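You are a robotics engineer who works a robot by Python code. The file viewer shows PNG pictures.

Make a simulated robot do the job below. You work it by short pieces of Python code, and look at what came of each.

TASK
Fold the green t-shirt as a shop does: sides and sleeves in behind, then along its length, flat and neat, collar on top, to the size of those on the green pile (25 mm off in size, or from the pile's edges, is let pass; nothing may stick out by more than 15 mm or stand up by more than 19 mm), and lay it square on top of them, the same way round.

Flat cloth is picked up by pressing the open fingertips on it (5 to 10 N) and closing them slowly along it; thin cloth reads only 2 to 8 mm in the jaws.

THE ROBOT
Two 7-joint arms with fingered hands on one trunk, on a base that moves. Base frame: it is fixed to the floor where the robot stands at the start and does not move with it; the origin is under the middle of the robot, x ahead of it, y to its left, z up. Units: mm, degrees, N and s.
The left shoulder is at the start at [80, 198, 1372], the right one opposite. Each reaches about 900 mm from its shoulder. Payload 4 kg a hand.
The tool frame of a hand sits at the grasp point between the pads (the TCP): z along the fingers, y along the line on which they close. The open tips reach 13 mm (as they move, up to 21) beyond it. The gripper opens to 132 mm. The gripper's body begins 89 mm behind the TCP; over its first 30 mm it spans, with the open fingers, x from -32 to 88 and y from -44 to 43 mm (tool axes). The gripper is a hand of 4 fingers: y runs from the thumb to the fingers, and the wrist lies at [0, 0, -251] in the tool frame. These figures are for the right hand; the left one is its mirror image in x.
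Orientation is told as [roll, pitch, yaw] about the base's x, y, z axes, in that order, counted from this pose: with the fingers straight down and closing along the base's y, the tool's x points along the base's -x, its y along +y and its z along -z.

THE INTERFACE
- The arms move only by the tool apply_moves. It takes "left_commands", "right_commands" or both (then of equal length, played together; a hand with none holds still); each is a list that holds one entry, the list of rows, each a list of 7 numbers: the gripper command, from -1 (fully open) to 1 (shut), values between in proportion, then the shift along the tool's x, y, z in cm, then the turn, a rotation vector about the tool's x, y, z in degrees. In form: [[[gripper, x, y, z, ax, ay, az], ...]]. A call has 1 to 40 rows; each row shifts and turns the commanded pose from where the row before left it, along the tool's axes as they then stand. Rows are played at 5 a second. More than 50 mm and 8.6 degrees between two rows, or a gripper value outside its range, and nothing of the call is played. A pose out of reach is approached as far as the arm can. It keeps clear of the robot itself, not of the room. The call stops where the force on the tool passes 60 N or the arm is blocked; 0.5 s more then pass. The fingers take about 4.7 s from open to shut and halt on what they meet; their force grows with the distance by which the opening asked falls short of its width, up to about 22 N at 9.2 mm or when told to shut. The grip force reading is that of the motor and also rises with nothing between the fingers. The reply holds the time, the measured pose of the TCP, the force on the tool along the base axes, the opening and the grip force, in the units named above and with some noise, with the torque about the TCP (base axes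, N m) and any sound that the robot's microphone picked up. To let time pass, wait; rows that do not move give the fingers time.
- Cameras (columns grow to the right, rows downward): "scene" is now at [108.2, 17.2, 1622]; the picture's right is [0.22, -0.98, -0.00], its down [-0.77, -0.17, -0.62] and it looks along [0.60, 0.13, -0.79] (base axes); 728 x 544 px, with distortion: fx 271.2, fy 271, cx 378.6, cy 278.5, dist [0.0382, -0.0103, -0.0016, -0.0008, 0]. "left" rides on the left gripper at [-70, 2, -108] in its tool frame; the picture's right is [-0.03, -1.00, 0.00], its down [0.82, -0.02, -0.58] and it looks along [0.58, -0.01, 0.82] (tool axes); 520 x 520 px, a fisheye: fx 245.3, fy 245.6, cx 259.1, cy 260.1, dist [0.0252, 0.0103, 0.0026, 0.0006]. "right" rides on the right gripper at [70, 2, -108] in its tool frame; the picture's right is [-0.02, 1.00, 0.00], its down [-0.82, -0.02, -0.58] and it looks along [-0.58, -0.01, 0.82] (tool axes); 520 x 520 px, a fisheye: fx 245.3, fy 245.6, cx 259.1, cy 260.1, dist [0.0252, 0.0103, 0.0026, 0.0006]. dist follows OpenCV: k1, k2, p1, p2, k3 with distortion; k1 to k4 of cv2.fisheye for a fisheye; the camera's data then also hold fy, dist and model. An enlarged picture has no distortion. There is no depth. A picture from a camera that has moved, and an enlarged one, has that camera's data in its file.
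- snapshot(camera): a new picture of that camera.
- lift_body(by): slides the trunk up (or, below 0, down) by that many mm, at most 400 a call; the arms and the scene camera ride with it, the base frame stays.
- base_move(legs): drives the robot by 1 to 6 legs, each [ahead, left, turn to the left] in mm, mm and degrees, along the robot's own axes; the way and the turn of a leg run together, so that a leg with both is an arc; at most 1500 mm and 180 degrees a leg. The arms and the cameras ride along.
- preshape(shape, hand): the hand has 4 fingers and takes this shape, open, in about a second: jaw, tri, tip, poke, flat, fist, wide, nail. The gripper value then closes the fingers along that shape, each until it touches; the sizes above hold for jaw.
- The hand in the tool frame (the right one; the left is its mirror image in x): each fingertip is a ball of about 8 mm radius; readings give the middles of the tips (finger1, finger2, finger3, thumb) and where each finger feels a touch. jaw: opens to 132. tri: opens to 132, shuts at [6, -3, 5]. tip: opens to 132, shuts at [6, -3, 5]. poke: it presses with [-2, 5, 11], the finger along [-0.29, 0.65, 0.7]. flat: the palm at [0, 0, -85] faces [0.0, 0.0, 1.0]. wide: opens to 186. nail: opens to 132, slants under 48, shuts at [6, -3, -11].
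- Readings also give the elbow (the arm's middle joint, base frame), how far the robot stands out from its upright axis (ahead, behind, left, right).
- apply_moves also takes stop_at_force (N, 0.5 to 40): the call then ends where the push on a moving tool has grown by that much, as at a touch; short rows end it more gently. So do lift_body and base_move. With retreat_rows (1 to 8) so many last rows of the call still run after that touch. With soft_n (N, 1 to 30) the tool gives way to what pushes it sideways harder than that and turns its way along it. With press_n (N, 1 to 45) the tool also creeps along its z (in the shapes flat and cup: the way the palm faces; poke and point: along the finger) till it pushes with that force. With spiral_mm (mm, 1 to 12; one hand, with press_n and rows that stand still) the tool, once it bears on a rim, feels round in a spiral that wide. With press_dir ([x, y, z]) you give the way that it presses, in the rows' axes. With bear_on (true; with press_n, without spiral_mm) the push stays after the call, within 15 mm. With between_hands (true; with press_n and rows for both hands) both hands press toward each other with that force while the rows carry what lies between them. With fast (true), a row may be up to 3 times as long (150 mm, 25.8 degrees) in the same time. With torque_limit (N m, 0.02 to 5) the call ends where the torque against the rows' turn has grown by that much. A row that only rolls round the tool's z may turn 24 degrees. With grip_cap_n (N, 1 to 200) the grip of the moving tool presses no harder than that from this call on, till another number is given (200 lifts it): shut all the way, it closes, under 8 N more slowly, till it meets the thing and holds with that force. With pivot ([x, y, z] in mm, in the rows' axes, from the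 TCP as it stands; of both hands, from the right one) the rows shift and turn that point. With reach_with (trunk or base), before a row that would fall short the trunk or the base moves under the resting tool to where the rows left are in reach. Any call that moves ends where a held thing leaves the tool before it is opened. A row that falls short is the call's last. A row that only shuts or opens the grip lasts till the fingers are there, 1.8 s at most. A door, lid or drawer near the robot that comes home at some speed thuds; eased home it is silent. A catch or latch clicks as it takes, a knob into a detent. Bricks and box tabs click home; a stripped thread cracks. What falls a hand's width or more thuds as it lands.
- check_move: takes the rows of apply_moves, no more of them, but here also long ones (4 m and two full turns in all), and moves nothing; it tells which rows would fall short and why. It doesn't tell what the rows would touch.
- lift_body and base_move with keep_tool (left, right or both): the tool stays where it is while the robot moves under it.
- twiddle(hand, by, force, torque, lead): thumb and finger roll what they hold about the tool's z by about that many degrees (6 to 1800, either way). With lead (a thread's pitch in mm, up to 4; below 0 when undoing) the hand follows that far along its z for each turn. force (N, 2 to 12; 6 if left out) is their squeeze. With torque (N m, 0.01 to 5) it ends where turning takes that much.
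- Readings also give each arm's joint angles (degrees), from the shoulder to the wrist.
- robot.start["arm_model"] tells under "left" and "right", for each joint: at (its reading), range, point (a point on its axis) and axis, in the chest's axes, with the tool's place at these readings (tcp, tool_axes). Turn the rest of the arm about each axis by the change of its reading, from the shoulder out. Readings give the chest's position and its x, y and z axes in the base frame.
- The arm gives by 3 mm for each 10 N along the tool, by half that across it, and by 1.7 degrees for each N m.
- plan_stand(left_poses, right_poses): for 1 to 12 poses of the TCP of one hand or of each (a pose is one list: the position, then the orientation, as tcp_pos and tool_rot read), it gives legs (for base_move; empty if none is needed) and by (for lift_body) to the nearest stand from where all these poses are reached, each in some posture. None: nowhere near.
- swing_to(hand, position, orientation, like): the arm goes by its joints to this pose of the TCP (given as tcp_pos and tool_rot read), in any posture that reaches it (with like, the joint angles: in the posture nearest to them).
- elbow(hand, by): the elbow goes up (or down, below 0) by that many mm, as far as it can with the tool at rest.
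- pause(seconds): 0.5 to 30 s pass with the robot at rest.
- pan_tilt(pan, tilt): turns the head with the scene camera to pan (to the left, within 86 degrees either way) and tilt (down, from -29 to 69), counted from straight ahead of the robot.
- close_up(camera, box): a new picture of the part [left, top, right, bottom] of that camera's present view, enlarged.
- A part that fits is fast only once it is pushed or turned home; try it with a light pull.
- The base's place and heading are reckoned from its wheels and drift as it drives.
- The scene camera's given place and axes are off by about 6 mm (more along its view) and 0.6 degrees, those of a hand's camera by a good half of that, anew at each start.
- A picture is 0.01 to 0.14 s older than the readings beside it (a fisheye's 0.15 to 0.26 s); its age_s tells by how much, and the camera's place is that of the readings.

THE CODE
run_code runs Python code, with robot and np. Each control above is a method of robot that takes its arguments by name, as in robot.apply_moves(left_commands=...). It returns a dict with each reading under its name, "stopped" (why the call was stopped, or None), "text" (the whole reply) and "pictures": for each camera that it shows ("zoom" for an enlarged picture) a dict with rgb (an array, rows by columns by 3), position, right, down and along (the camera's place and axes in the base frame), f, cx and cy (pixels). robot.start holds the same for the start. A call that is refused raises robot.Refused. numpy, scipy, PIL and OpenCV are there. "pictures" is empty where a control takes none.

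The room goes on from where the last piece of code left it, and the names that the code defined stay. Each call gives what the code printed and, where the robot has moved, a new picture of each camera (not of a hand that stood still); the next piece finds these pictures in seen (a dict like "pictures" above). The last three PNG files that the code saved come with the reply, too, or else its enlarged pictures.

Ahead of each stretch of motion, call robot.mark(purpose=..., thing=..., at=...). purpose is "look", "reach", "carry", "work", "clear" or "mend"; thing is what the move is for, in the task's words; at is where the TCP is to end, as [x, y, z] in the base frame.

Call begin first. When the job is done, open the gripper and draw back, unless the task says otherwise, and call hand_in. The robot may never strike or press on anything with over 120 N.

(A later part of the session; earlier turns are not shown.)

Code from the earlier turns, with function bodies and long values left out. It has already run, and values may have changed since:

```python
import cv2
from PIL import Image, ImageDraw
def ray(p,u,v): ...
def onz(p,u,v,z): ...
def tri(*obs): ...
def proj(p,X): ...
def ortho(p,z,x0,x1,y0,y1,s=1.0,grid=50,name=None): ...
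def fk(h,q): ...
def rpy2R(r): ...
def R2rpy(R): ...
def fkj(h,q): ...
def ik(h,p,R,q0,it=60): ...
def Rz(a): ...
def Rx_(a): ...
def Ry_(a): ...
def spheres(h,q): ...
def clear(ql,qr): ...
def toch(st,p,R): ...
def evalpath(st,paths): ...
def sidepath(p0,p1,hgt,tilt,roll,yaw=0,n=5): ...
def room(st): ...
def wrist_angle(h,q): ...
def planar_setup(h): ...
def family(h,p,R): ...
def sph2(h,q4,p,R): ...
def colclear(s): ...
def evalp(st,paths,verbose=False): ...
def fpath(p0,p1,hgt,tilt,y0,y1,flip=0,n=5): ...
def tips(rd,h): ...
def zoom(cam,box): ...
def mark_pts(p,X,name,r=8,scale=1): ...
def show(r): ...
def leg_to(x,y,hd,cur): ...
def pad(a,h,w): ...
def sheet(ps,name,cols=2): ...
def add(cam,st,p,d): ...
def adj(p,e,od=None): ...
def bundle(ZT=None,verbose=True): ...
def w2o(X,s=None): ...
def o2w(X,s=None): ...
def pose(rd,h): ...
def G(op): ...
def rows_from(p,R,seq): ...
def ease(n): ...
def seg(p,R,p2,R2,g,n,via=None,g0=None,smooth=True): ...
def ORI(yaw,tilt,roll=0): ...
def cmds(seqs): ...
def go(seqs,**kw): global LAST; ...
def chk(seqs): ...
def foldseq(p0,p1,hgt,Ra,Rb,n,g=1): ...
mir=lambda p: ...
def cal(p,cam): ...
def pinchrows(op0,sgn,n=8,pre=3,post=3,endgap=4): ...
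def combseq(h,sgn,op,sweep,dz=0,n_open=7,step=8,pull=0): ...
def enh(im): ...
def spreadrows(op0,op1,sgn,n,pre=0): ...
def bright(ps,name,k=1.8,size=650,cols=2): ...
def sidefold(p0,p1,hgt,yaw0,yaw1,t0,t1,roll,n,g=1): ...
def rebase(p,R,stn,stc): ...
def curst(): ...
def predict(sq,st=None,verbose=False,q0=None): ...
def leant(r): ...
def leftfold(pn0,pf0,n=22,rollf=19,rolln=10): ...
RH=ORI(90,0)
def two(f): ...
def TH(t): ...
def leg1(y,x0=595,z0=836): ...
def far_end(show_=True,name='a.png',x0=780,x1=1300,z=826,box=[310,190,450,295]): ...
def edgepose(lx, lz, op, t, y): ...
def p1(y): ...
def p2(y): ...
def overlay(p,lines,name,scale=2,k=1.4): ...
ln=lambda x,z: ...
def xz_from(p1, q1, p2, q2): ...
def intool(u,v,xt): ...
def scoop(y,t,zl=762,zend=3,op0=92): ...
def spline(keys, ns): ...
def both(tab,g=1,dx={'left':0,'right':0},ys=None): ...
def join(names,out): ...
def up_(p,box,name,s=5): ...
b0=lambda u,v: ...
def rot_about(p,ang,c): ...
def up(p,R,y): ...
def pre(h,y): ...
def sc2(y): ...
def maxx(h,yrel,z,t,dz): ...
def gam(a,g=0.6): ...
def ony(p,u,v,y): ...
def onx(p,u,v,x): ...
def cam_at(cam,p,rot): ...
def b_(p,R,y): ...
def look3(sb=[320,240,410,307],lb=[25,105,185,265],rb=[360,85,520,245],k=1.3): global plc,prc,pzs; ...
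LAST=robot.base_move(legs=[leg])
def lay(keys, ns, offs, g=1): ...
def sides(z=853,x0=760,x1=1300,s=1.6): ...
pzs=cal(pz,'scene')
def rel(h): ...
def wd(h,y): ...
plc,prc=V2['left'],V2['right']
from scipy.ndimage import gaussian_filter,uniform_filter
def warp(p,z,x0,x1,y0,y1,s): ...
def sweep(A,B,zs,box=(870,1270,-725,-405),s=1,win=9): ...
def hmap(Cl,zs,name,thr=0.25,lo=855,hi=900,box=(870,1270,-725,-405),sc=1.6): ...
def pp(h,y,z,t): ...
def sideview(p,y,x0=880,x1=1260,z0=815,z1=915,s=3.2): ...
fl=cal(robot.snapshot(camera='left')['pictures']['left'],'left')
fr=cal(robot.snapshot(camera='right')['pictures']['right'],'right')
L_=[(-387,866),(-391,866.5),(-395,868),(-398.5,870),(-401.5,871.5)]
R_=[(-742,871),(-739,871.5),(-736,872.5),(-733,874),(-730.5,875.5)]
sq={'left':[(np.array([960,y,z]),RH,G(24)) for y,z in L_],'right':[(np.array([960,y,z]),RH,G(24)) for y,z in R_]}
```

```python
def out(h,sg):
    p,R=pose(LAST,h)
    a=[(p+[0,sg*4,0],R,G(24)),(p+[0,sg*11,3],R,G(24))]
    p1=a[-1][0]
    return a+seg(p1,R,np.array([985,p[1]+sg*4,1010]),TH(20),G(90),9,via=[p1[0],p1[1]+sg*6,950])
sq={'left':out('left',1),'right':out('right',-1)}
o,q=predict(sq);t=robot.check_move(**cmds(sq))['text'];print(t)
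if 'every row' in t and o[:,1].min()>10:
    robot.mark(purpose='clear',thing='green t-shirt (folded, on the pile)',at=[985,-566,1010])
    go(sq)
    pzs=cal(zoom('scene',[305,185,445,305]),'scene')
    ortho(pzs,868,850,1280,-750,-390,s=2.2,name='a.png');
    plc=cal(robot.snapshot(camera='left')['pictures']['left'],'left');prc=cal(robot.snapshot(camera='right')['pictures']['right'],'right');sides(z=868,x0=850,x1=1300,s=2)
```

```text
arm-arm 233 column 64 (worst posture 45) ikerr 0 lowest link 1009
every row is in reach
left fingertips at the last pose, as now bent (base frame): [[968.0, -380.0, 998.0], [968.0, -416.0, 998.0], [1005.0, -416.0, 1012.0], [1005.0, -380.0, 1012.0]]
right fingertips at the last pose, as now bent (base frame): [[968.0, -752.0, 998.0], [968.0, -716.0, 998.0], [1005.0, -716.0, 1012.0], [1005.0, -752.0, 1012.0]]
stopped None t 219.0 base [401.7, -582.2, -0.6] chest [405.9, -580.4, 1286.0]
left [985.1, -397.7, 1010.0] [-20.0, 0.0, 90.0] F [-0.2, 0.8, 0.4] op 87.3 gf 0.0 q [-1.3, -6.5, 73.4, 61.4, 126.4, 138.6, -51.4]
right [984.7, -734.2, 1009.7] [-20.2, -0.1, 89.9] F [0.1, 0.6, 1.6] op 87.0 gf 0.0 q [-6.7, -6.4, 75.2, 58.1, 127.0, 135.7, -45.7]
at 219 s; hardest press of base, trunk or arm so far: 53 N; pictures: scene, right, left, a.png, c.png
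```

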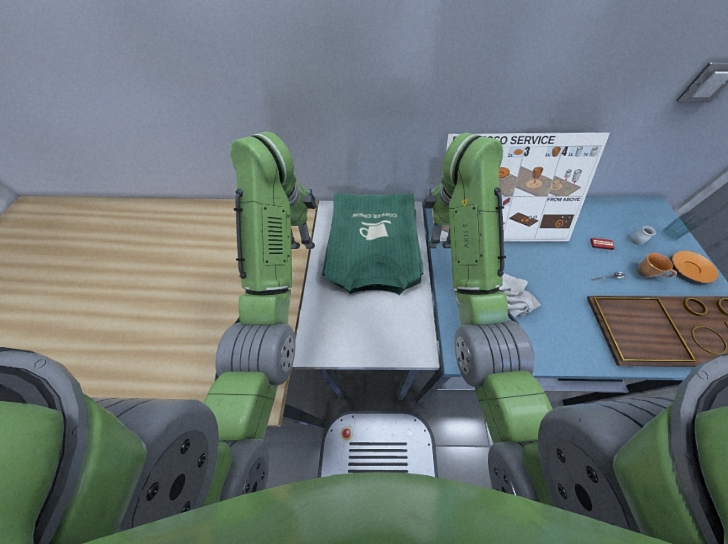

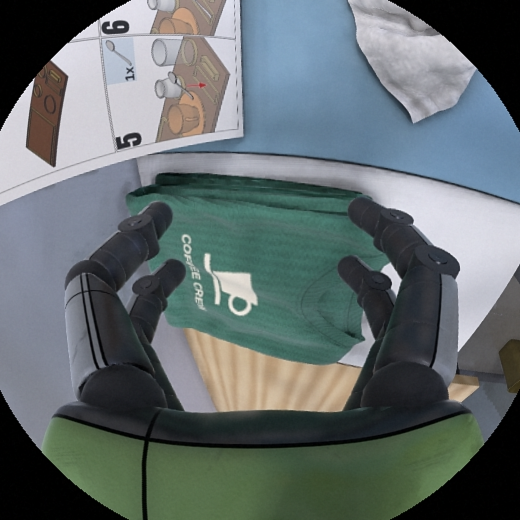

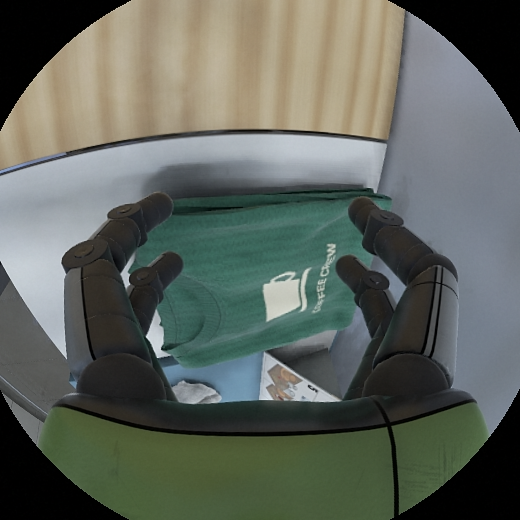

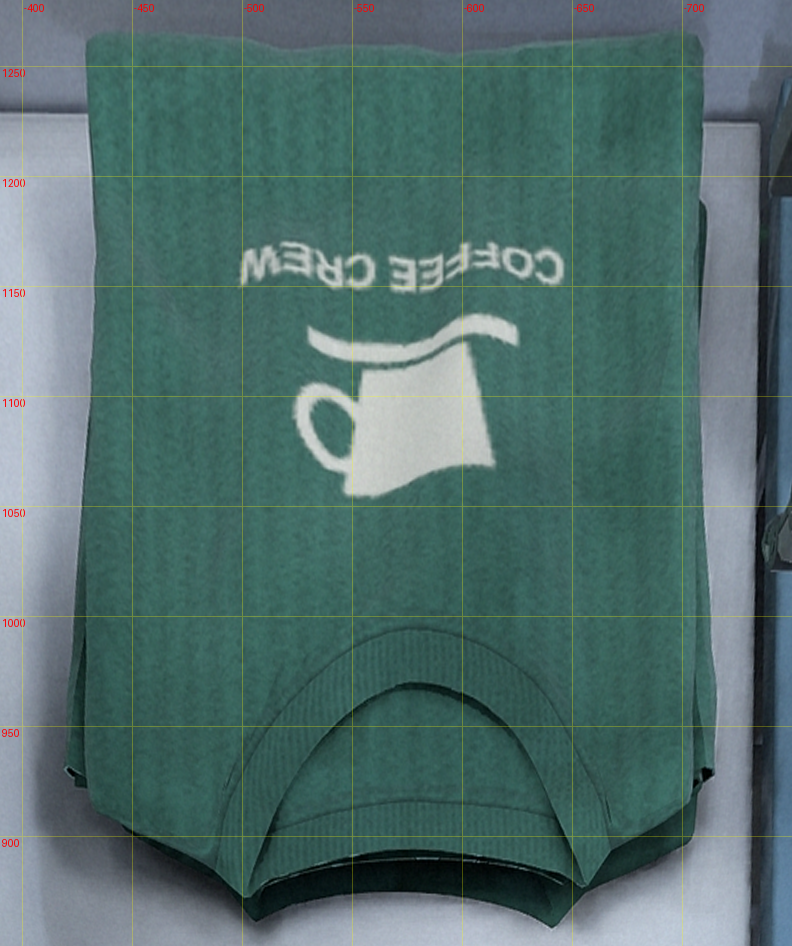

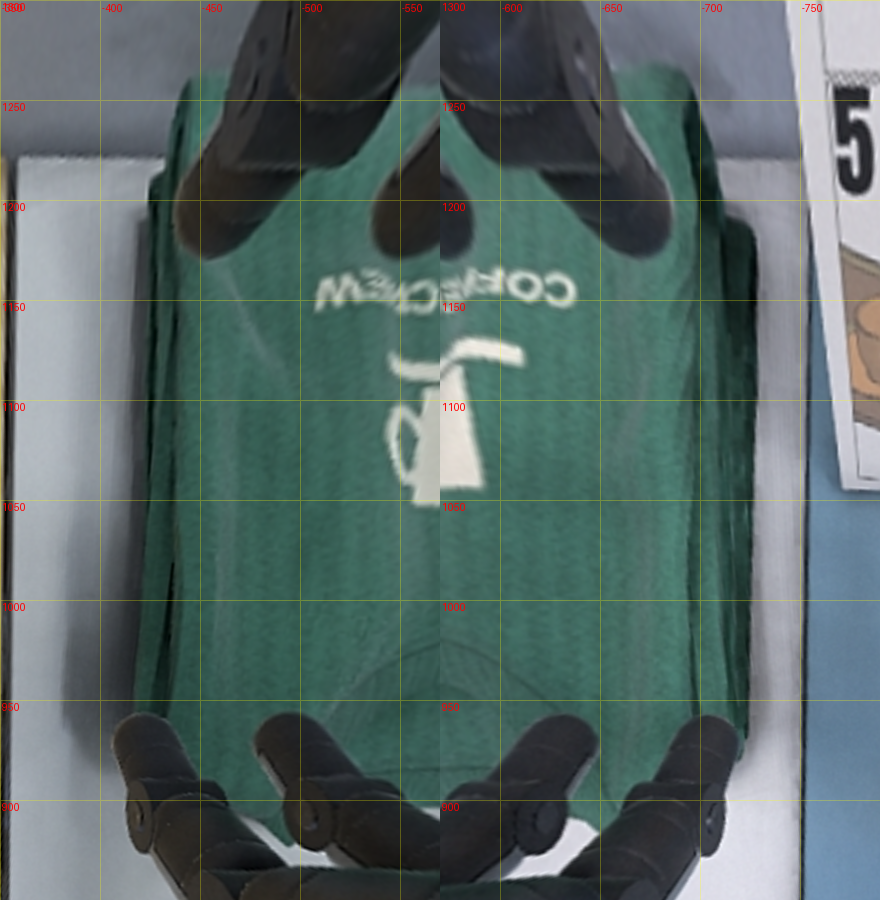

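```python
W3={}
W3['l1']=cal(zoom('left',[150,185,290,375]),'left');W3['l2']=cal(zoom('left',[235,180,395,350]),'left')
W3['r1']=cal(zoom('right',[125,175,285,345]),'right');W3['r2']=cal(zoom('right',[235,185,395,370]),'right')
W3['s1']=cal(zoom('scene',[325,188,425,250]),'scene');W3['s2']=cal(zoom('scene',[318,232,428,305]),'scene')
Image.fromarray(np.concatenate([gam(W3['l1']['rgb'],.7),gam(W3['l2']['rgb'],.7)],1)).save('a.png')
Image.fromarray(np.concatenate([gam(W3['r1']['rgb'],.7),gam(W3['r2']['rgb'],.7)],1)).save('b.png')
# surface warp + iterative refinement
box=(870,1270,-725,-405)
xs=np.arange(box[1],box[0],-1.);ys=np.arange(box[3],box[2],-1.);YY,XX=np.meshgrid(ys,xs)
def prep(p):
    im=np.ascontiguousarray(p['rgb']).astype(np.float32);return im
def warpH(p,H,sh=(0,0,0)):
    uv=proj(p,np.stack([XX.ravel()+sh[0],YY.ravel()+sh[1],H.ravel()+sh[2]],1)).reshape(XX.shape+(2,)).astype(np.float32)
    im=cv2.remap(prep(p),uv[...,0],uv[...,1],cv2.INTER_LINEAR)
    green=(im[...,1]>im[...,0]*1.25)&(im[...,1]>im[...,2]*0.98)&(im[...,1]>45)
    white=(im[...,1]>90)&(XX>1035)&(XX<1175)&(YY<-490)&(YY>-655)
    m=cv2.erode((green|white).astype(np.uint8),np.ones((5,5),np.uint8))>0;g=np.log(im[...,1]+5)
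    hp=(gaussian_filter(g*m,1.0)/(gaussian_filter(m*1.,1.0)+1e-6)-gaussian_filter(g*m,4)/(gaussian_filter(m*1.,4)+1e-6))*m
    return np.clip(hp,-.04,.04),m
def merged(P,H,sh=(0,0,0)):
    w=[warpH(p,H,sh) for p in P];n=sum(m*1. for a,m in w);return sum(a for a,m in w)/np.maximum(n,1),n>0
def ncc(A,B,win):
    a,ma=A;b,mb=B;m=ma&mb
    c=gaussian_filter(a*b*m,win)/np.sqrt(gaussian_filter(a*a*m,win)*gaussian_filter(b*b*m,win)+1e-12)
    return c*np.clip((gaussian_filter(m*1.,win)-0.2)/0.4,0,1)
Lc=[W3['l1'],W3['l2']];Rc=[W3['r1'],W3['r2']];Sc=[W3['s1'],W3['s2']]
zs=np.arange(858,903,1.)
C=[]
for z in zs:
    H=np.full(XX.shape,z);l=merged(Lc,H);r=merged(Rc,H);s=merged(Sc,H,(4,0,0))
    C.append([ncc(l,r,6),ncc(l,s,6),ncc(r,s,6)])
C=np.array(C)
hmap([C[:,0],C.sum(1)/2],zs,'c.png',thr=0.25)
```

```text
at 219 s; hardest press of base, trunk or arm so far: 53 N; pictures: a.png, b.png, c.png
```

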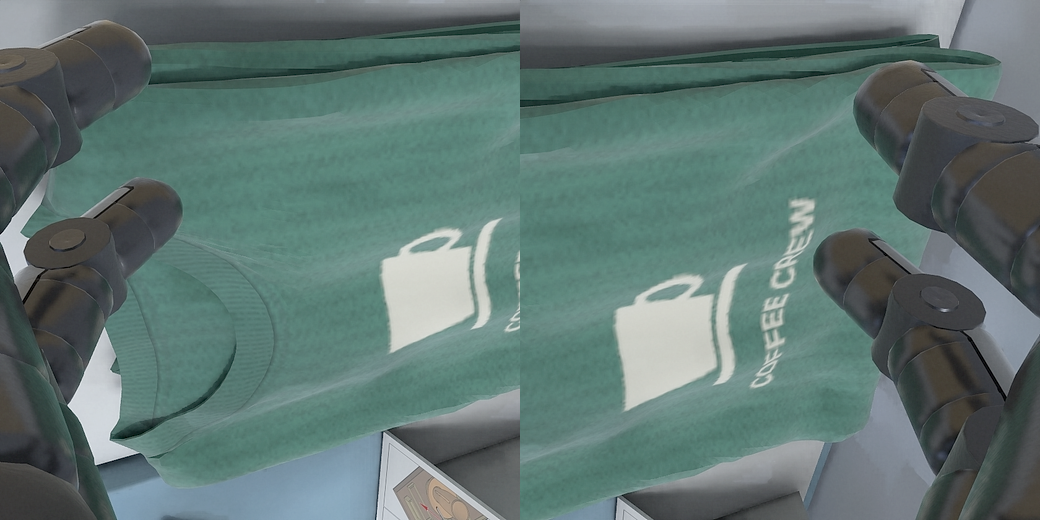

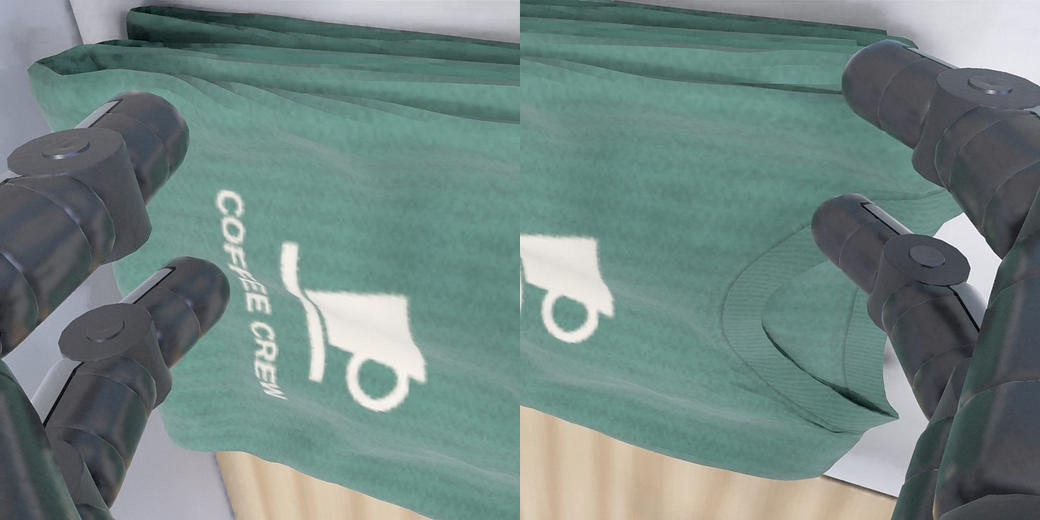

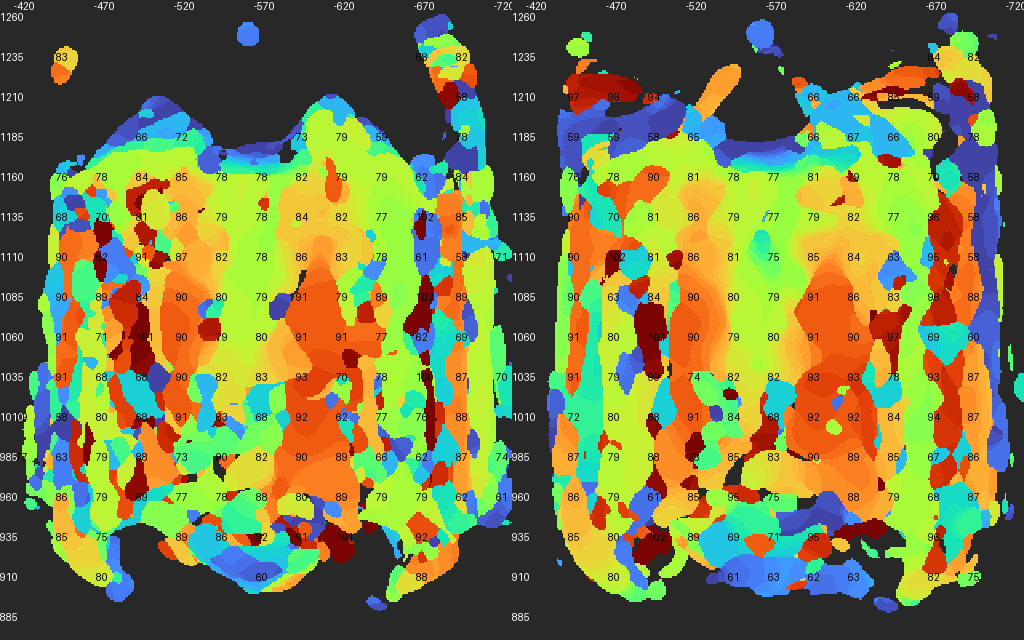

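```python
RP={'left':Rx_(-20)@RH,'right':Rx_(20)@RH};TX={'left':18,'right':-18};SG={'left':1,'right':-1}
def tipp(h,yext,z,x=960):
    # TCP such that the inner tips' innermost point is at y=yext, their middles at height z
    return np.array([x,yext+SG[h]*8,z])-RP[h]@np.array([TX[h],0,5])
def pp2(h,yext,z):
    p,R=pose(LAST,h);e=tipp(h,yext,z)
    return seg(p,R,e,RP[h],G(24),12,via=[965,e[1]+SG[h]*10,940])
sq={'left':pp2('left',-411,861),'right':pp2('right',-722,867)}
push={'left':[(tipp('left',y,z),RP['left'],G(24)) for y,z in((-415,861.5),(-419,862.5),(-423,863.5),(-427,865),(-431,866),(-434,867),(-437,867.5))],
      'right':[(tipp('right',y,z),RP['right'],G(24)) for y,z in((-718,867),(-714,867.5),(-710,868),(-706,869),(-702,870),(-699,870.5),(-697,871))]}
o,q=predict({h:sq[h]+push[h] for h in sq});print(np.round(q['left']),np.round(q['right']))
print(robot.check_move(**cmds({h:sq[h]+push[h] for h in sq}))['text'])
p,R,g=sq['right'][-1];print('right cam',np.round(p+R@[70,0,-108]),np.round(p+R@[95,0,-90]))
# the rag's height
rz=cal(zoom('right',[330,0,490,160]),'right');sz=cal(zoom('scene',[480,255,560,330]),'scene')
Image.fromarray(rz['rgb']).save('a.png');Image.fromarray(sz['rgb']).save('b.png')
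print('rag tip',np.round(onz(prc,415,122,841)))
```

```text
arm-arm 240 column 66 (worst posture 44) ikerr 0 lowest link 996
[  8.   4.  53.  48. 150. 136. -52.] [  3.   4.  55.  46. 152. 133. -47.]
every row is in reach
left fingertips at the last pose, as now bent (base frame): [[907.0, -396.0, 854.0], [907.0, -430.0, 866.0], [1013.0, -429.0, 866.0], [1013.0, -395.0, 855.0]]
right fingertips at the last pose, as now bent (base frame): [[907.0, -739.0, 858.0], [907.0, -705.0, 870.0], [1013.0, -705.0, 870.0], [1013.0, -739.0, 859.0]]
right cam [ 960. -851.  943.] [ 960. -869.  918.]
rag tip [ 884. -799.  841.]
at 219 s; hardest press of base, trunk or arm so far: 53 N; pictures: scene, a.png, b.png
```

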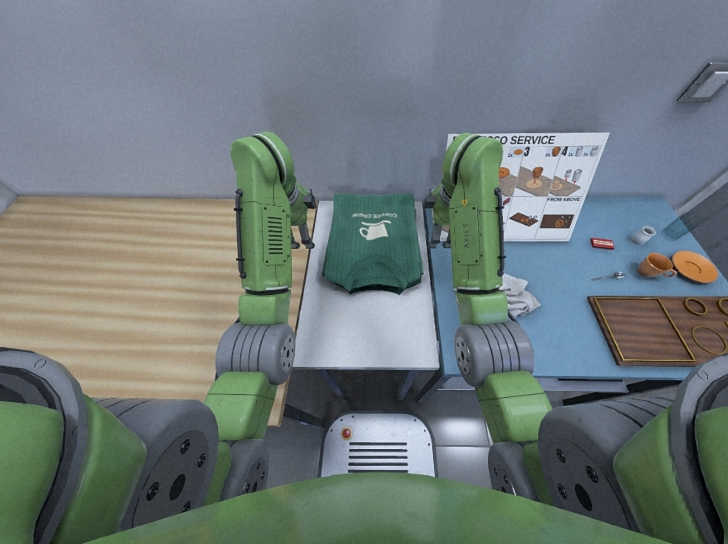

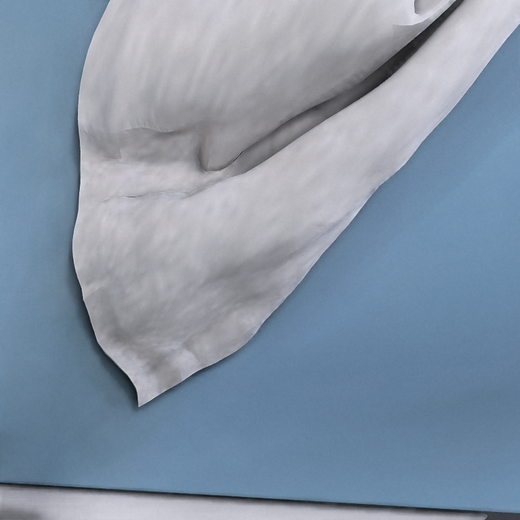

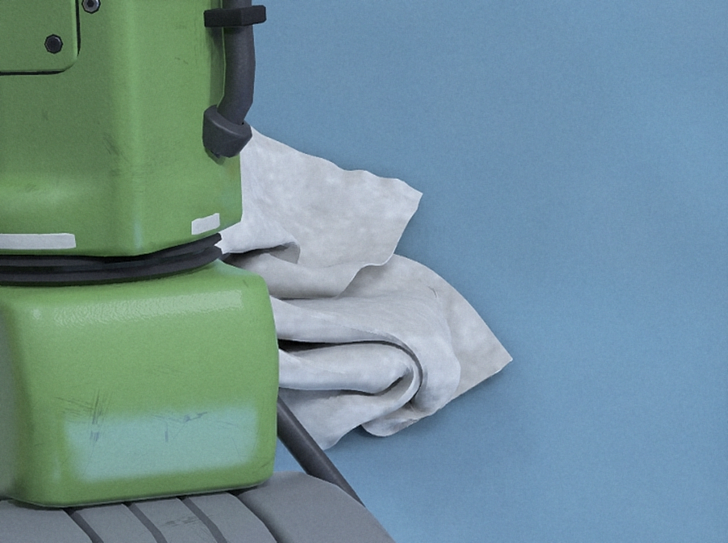

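```python
RP['right']=Rx_(16)@RH
sq={'left':pp2('left',-411,861),'right':pp2('right',-722,867.5)}
push={'left':[(tipp('left',y,z),RP['left'],G(24)) for y,z in((-415,861.5),(-419,862.5),(-423,863.5),(-427,865),(-431,866),(-434,867),(-437,867.5))],
      'right':[(tipp('right',y,z),RP['right'],G(24)) for y,z in((-718,867.5),(-714,868),(-710,868.5),(-706,869),(-702,870),(-699,870.5),(-697,871))]}
robot.mark(purpose='reach',thing='green t-shirt (hem corners at both sides)',at=[960,-566,864])
go(sq)
robot.mark(purpose='work',thing='green t-shirt (square its sides)',at=[960,-567,868])
go(push,stop_at_force=7)
print(np.round(tips(LAST,'left')),np.round(tips(LAST,'right')))
look3(sb=[305,185,445,305],lb=[130,170,390,430],rb=[130,170,390,430],k=1.6)
ortho(pzs,868,850,1280,-750,-390,s=2.2,name='a.png');
```

```text
stopped None t 221.8 base [401.7, -582.2, -0.6] chest [406.5, -580.3, 1286.0]
left [960.2, -384.1, 859.0] [0.1, 20.3, 90.3] F [0.0, 1.7, 2.0] op 24.1 gf 0.1 q [11.0, 5.1, 51.8, 47.2, 150.0, 135.7, -55.4]
right [960.1, -749.1, 867.4] [0.2, -15.8, 89.9] F [-2.8, 1.8, -0.2] op 23.3 gf 0.0 q [4.0, 3.8, 56.3, 45.1, 146.6, 134.2, -50.1]
stopped None t 224.1 base [401.7, -582.2, -0.6] chest [406.2, -580.4, 1286.0]
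left [960.1, -411.2, 866.5] [0.1, 19.7, 89.8] F [0.8, 2.7, 1.8] op 24.1 gf 0.1 q [7.6, 4.3, 52.7, 48.7, 149.1, 136.5, -52.8]
right [959.9, -724.2, 870.8] [-0.2, -16.1, 90.4] F [-1.7, 0.8, 0.2] op 23.3 gf 0.0 q [1.2, 3.4, 56.1, 46.5, 147.1, 133.9, -47.2]
[[ 940. -397.  856.]
 [ 940. -430.  868.]
 [ 980. -430.  867.]
 [ 980. -397.  855.]] [[ 940. -740.  861.]
 [ 940. -706.  871.]
 [ 981. -706.  871.]
 [ 980. -741.  861.]]
at 224 s; hardest press of base, trunk or arm so far: 53 N; pictures: scene, right, left, b.png, c.png, a.png
```

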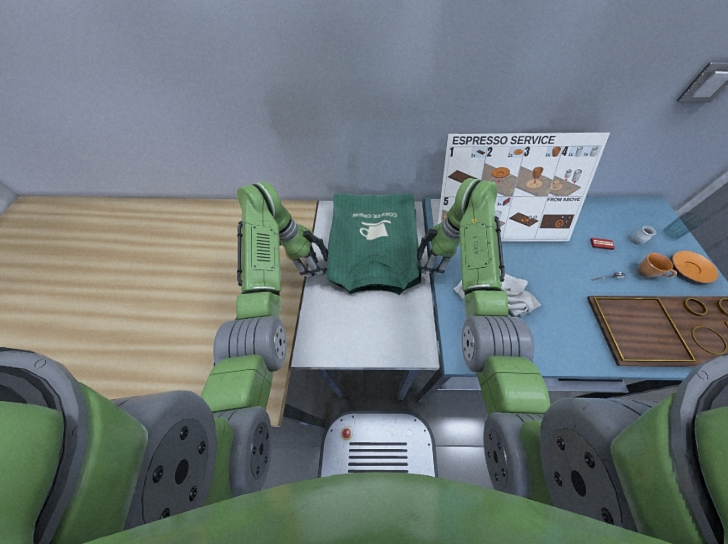

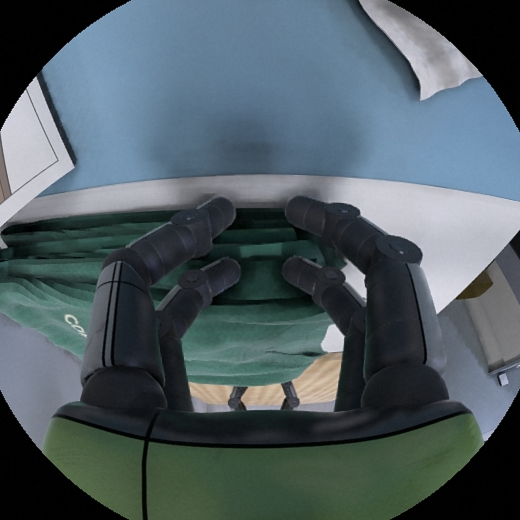

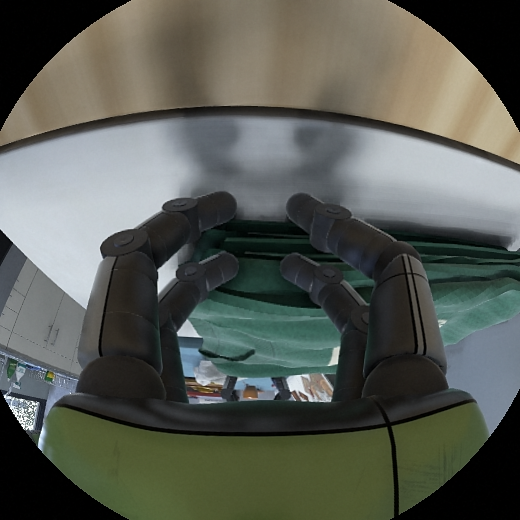

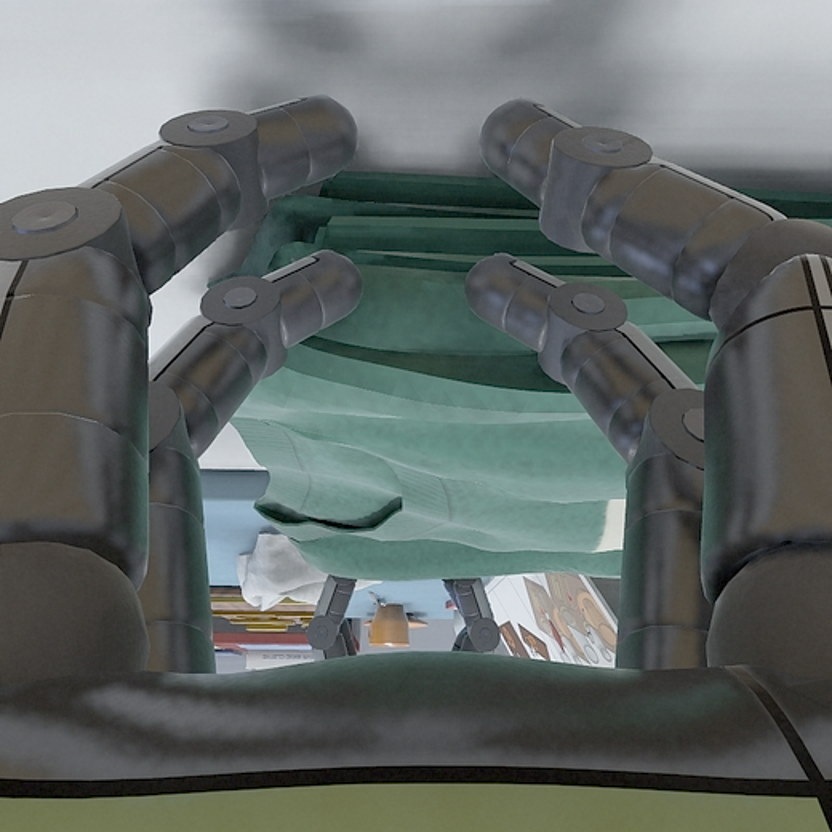

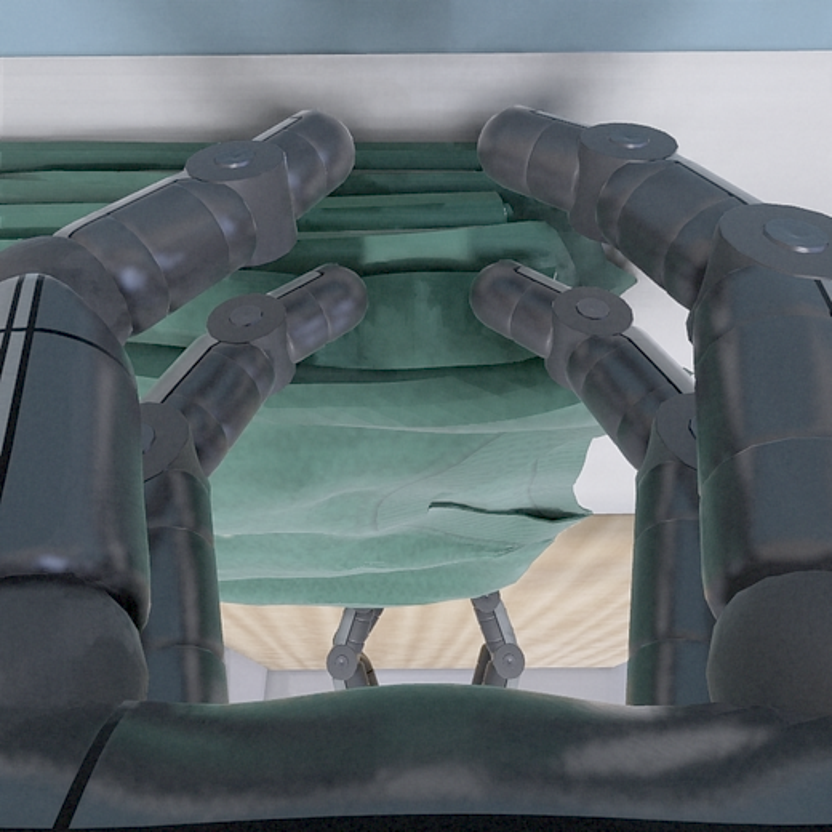

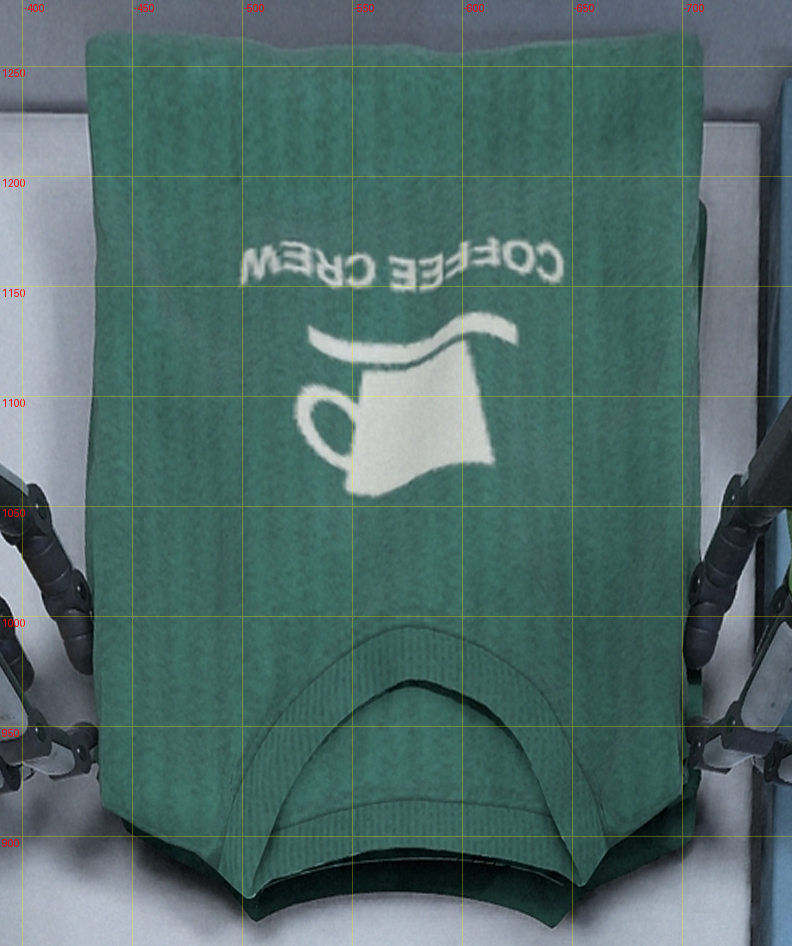

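```python
sq={'left':[(tipp('left',y,z),RP['left'],G(24)) for y,z in((-434,867.5),(-429,867.5),(-423,867.5),(-416,868),(-410,870))],
    'right':[(tipp('right',y,z),RP['right'],G(24)) for y,z in((-700,871),(-705,871),(-711,871),(-717,872),(-723,874))]}
robot.mark(purpose='clear',thing='green t-shirt (folded, on the pile)',at=[960,-566,872])
go(sq)
look3(sb=[305,185,445,305],lb=[130,170,390,430],rb=[130,170,390,430],k=1.6)
ortho(pzs,868,850,1280,-750,-390,s=2.2,name='a.png');
Image.fromarray(np.concatenate([sideview(plc,-430,900,1020,s=6),sideview(prc,-704,900,1020,s=6)],1)).save('b.png')
zz=cal(zoom('scene',[315,250,430,300]),'scene');ortho(zz,868,860,1040,-740,-400,s=4,grid=10,name='c.png');
```

```text
stopped None t 225.6 base [401.7, -582.2, -0.6] chest [406.2, -580.4, 1286.0]
left [959.7, -383.3, 868.5] [-0.3, 19.8, 89.7] F [0.3, -1.1, -0.7] op 24.1 gf 0.2 q [10.9, 4.6, 53.4, 47.5, 148.4, 137.5, -56.8]
right [959.9, -749.0, 873.5] [-0.1, -16.1, 89.8] F [-2.0, 2.0, -0.8] op 23.3 gf 0.1 q [4.2, 3.5, 57.0, 45.5, 146.2, 135.3, -50.4]
at 226 s; hardest press of base, trunk or arm so far: 53 N; pictures: scene, right, left, a.png, b.png, c.png
```

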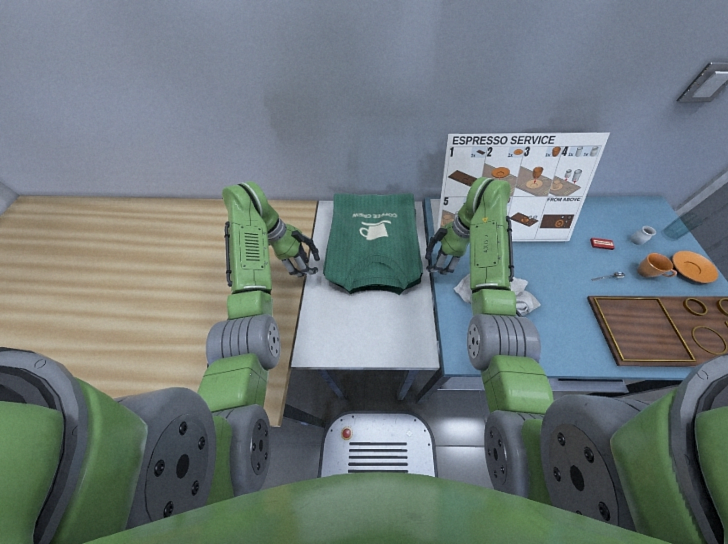

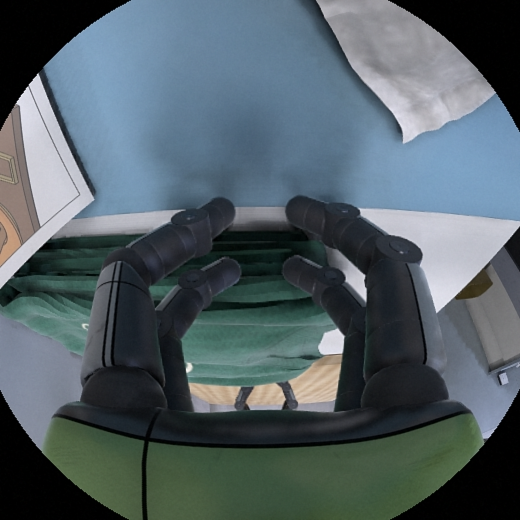

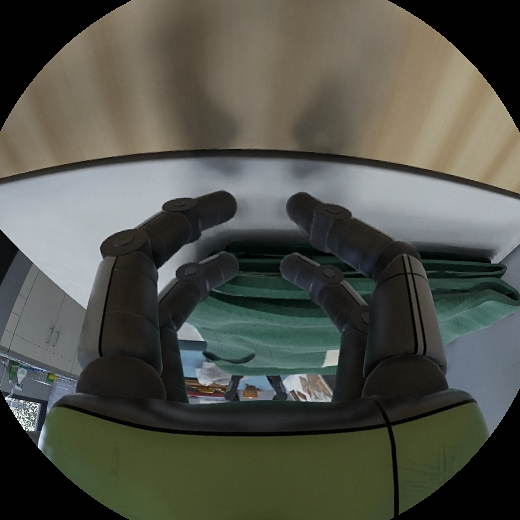

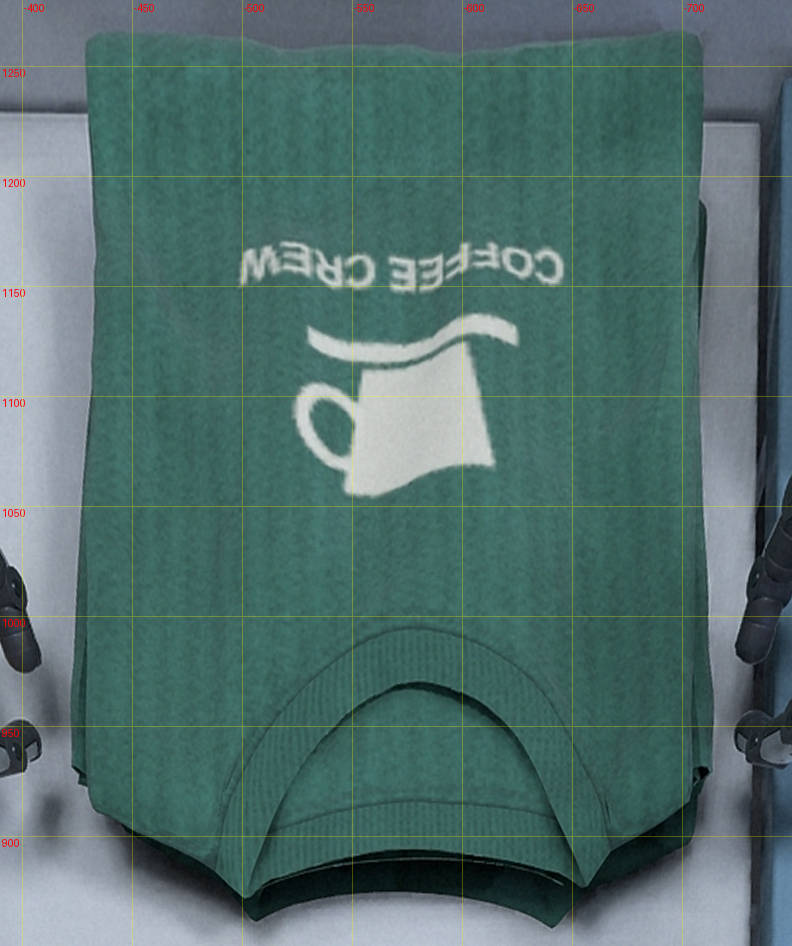

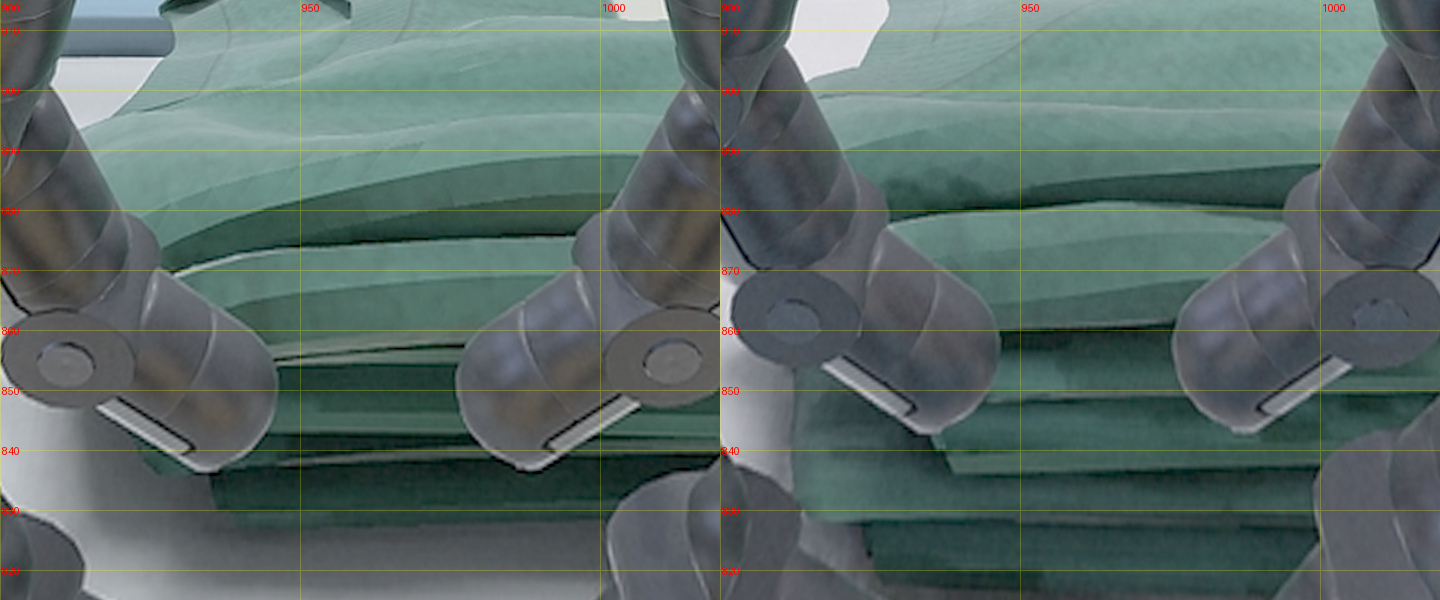

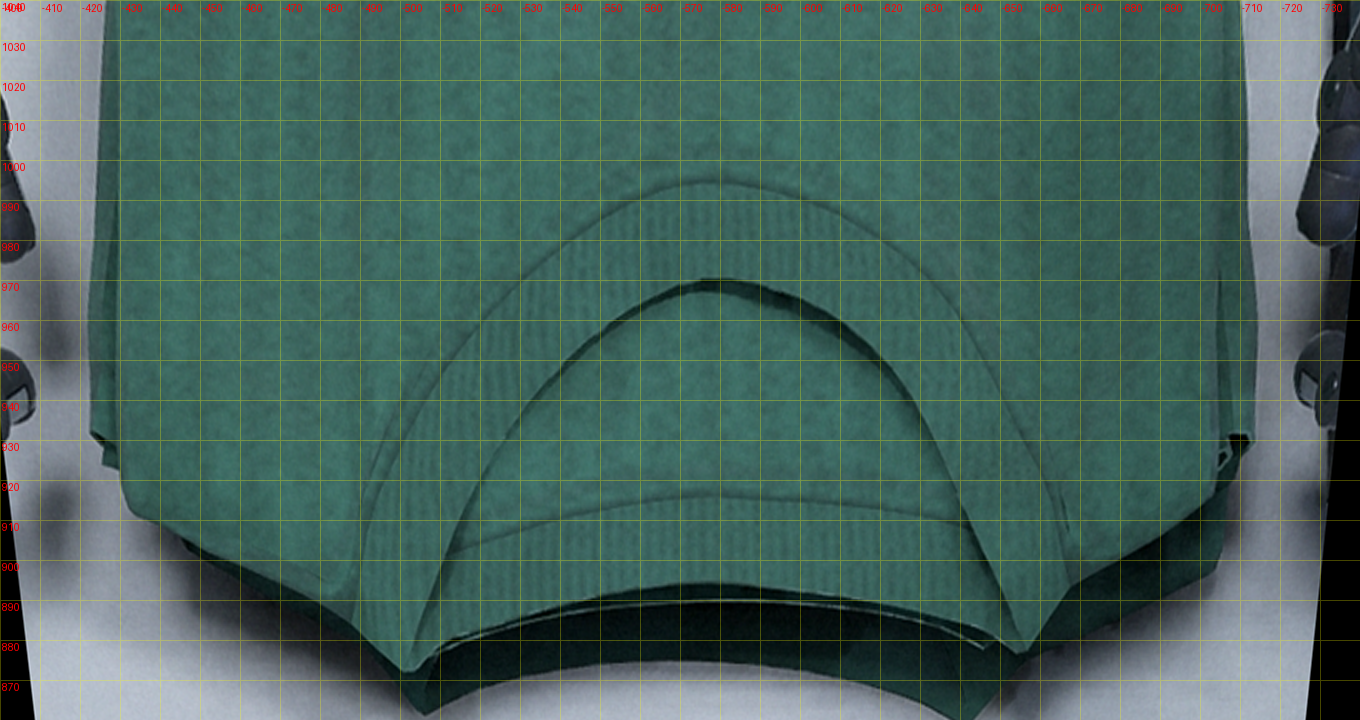

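```python
def fin(h,y):
    p,R=pose(LAST,h)
    return seg(p,R,np.array([900,y,1010]),TH(30),G(100),11,via=[p[0]-5,p[1]+SG[h]*10,970],g0=G(24))
sq={'left':fin('left',-375),'right':fin('right',-765)}
o,q=predict(sq);t=robot.check_move(**cmds(sq))['text'];print(t)
if 'every row' in t and o[:,1].min()>10:
    robot.mark(purpose='clear',thing='green t-shirt (folded, on the pile)',at=[900,-570,1010])
    go(sq)
    LAST=robot.pause(seconds=1.0)
    pzs=cal(zoom('scene',[300,180,450,310]),'scene');Image.fromarray(gam(pzs['rgb'],.8)).save('a.png')
    ortho(pzs,880,850,1280,-750,-390,s=2.2,name='b.png');
    a=zoom('left',[160,150,380,370]);b=zoom('right',[140,150,360,370])
    Image.fromarray(np.concatenate([gam(a['rgb'],.7),gam(b['rgb'],.7)],1)).save('c.png')
    print([l for l in LAST['text'].split('\n') if 'hardest' in l or 'stops' in l or 'sound' in l])
```

```text
arm-arm 258 column 7 (worst posture -5) ikerr 0 lowest link 981
every row is in reach
left fingertips at the last pose, as now bent (base frame): [[885.0, -356.0, 995.0], [885.0, -392.0, 995.0], [920.0, -392.0, 1015.0], [920.0, -356.0, 1015.0]]
right fingertips at the last pose, as now bent (base frame): [[886.0, -783.0, 996.0], [886.0, -747.0, 996.0], [921.0, -747.0, 1016.0], [921.0, -783.0, 1016.0]]
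at 226 s; hardest press of base, trunk or arm so far: 53 N; pictures: scene
```

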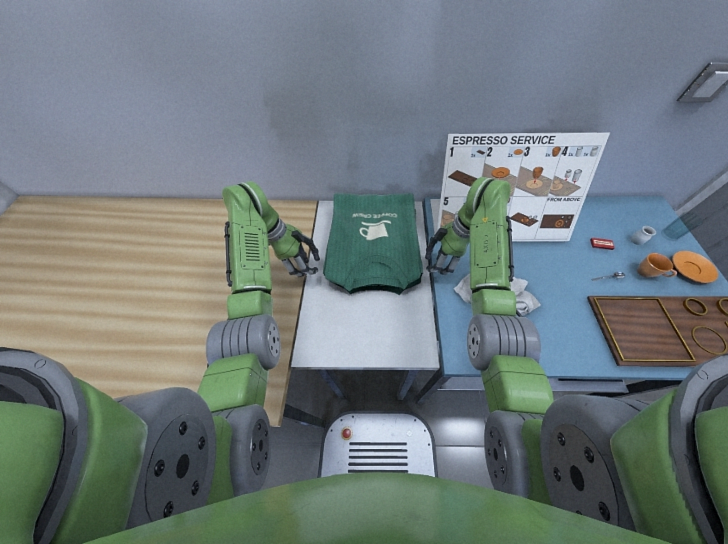

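```python
def fin(h,y):
    p,R=pose(LAST,h)
    return seg(p,R,np.array([955,y,1030]),TH(20),G(100),12,via=[p[0],p[1]+SG[h]*10,970],g0=G(24))
sq={'left':fin('left',-380),'right':fin('right',-755)}
o,q=predict(sq);t=robot.check_move(**cmds(sq))['text'];print(t)
if 'every row' in t and o[:,1].min()>15:
    robot.mark(purpose='clear',thing='green t-shirt (folded, on the pile)',at=[955,-568,1030])
    go(sq)
    pzs=cal(zoom('scene',[300,180,450,310]),'scene');Image.fromarray(gam(pzs['rgb'],.8)).save('a.png')
    ortho(pzs,880,850,1280,-750,-390,s=2.2,name='b.png');
    a=zoom('left',[150,150,390,390]);b=zoom('right',[130,150,370,390])
    Image.fromarray(np.concatenate([gam(a['rgb'],.7),gam(b['rgb'],.7)],1)).save('c.png')
    print([l for l in LAST['text'].split('\n') if 'hardest' in l or 'stops' in l or 'sound' in l])
```

```text
arm-arm 262 column 47 (worst posture 36) ikerr 0 lowest link 1001
every row is in reach
left fingertips at the last pose, as now bent (base frame): [[938.0, -361.0, 1018.0], [938.0, -397.0, 1018.0], [976.0, -397.0, 1032.0], [976.0, -361.0, 1032.0]]
right fingertips at the last pose, as now bent (base frame): [[939.0, -773.0, 1019.0], [939.0, -737.0, 1019.0], [976.0, -737.0, 1032.0], [976.0, -773.0, 1032.0]]
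stopped None t 228.5 base [401.7, -582.2, -0.6] chest [405.3, -580.5, 1286.0]
left [955.0, -378.9, 1030.8] [-20.0, 0.4, 90.1] F [1.1, -0.7, -0.3] op 94.3 gf 0.0 q [1.6, -13.4, 81.0, 64.1, 122.5, 145.6, -58.7]
right [955.6, -755.2, 1030.1] [-19.8, -0.1, 90.4] F [0.2, 0.9, 1.5] op 94.3 gf 0.1 q [-4.0, -13.1, 82.7, 60.6, 122.9, 143.0, -53.7]
['hardest press of base, trunk or arm so far: 53 N', 'stops so far: 2']
at 228 s; hardest press of base, trunk or arm so far: 53 N; pictures: scene, right, left, a.png, b.png, c.png
```

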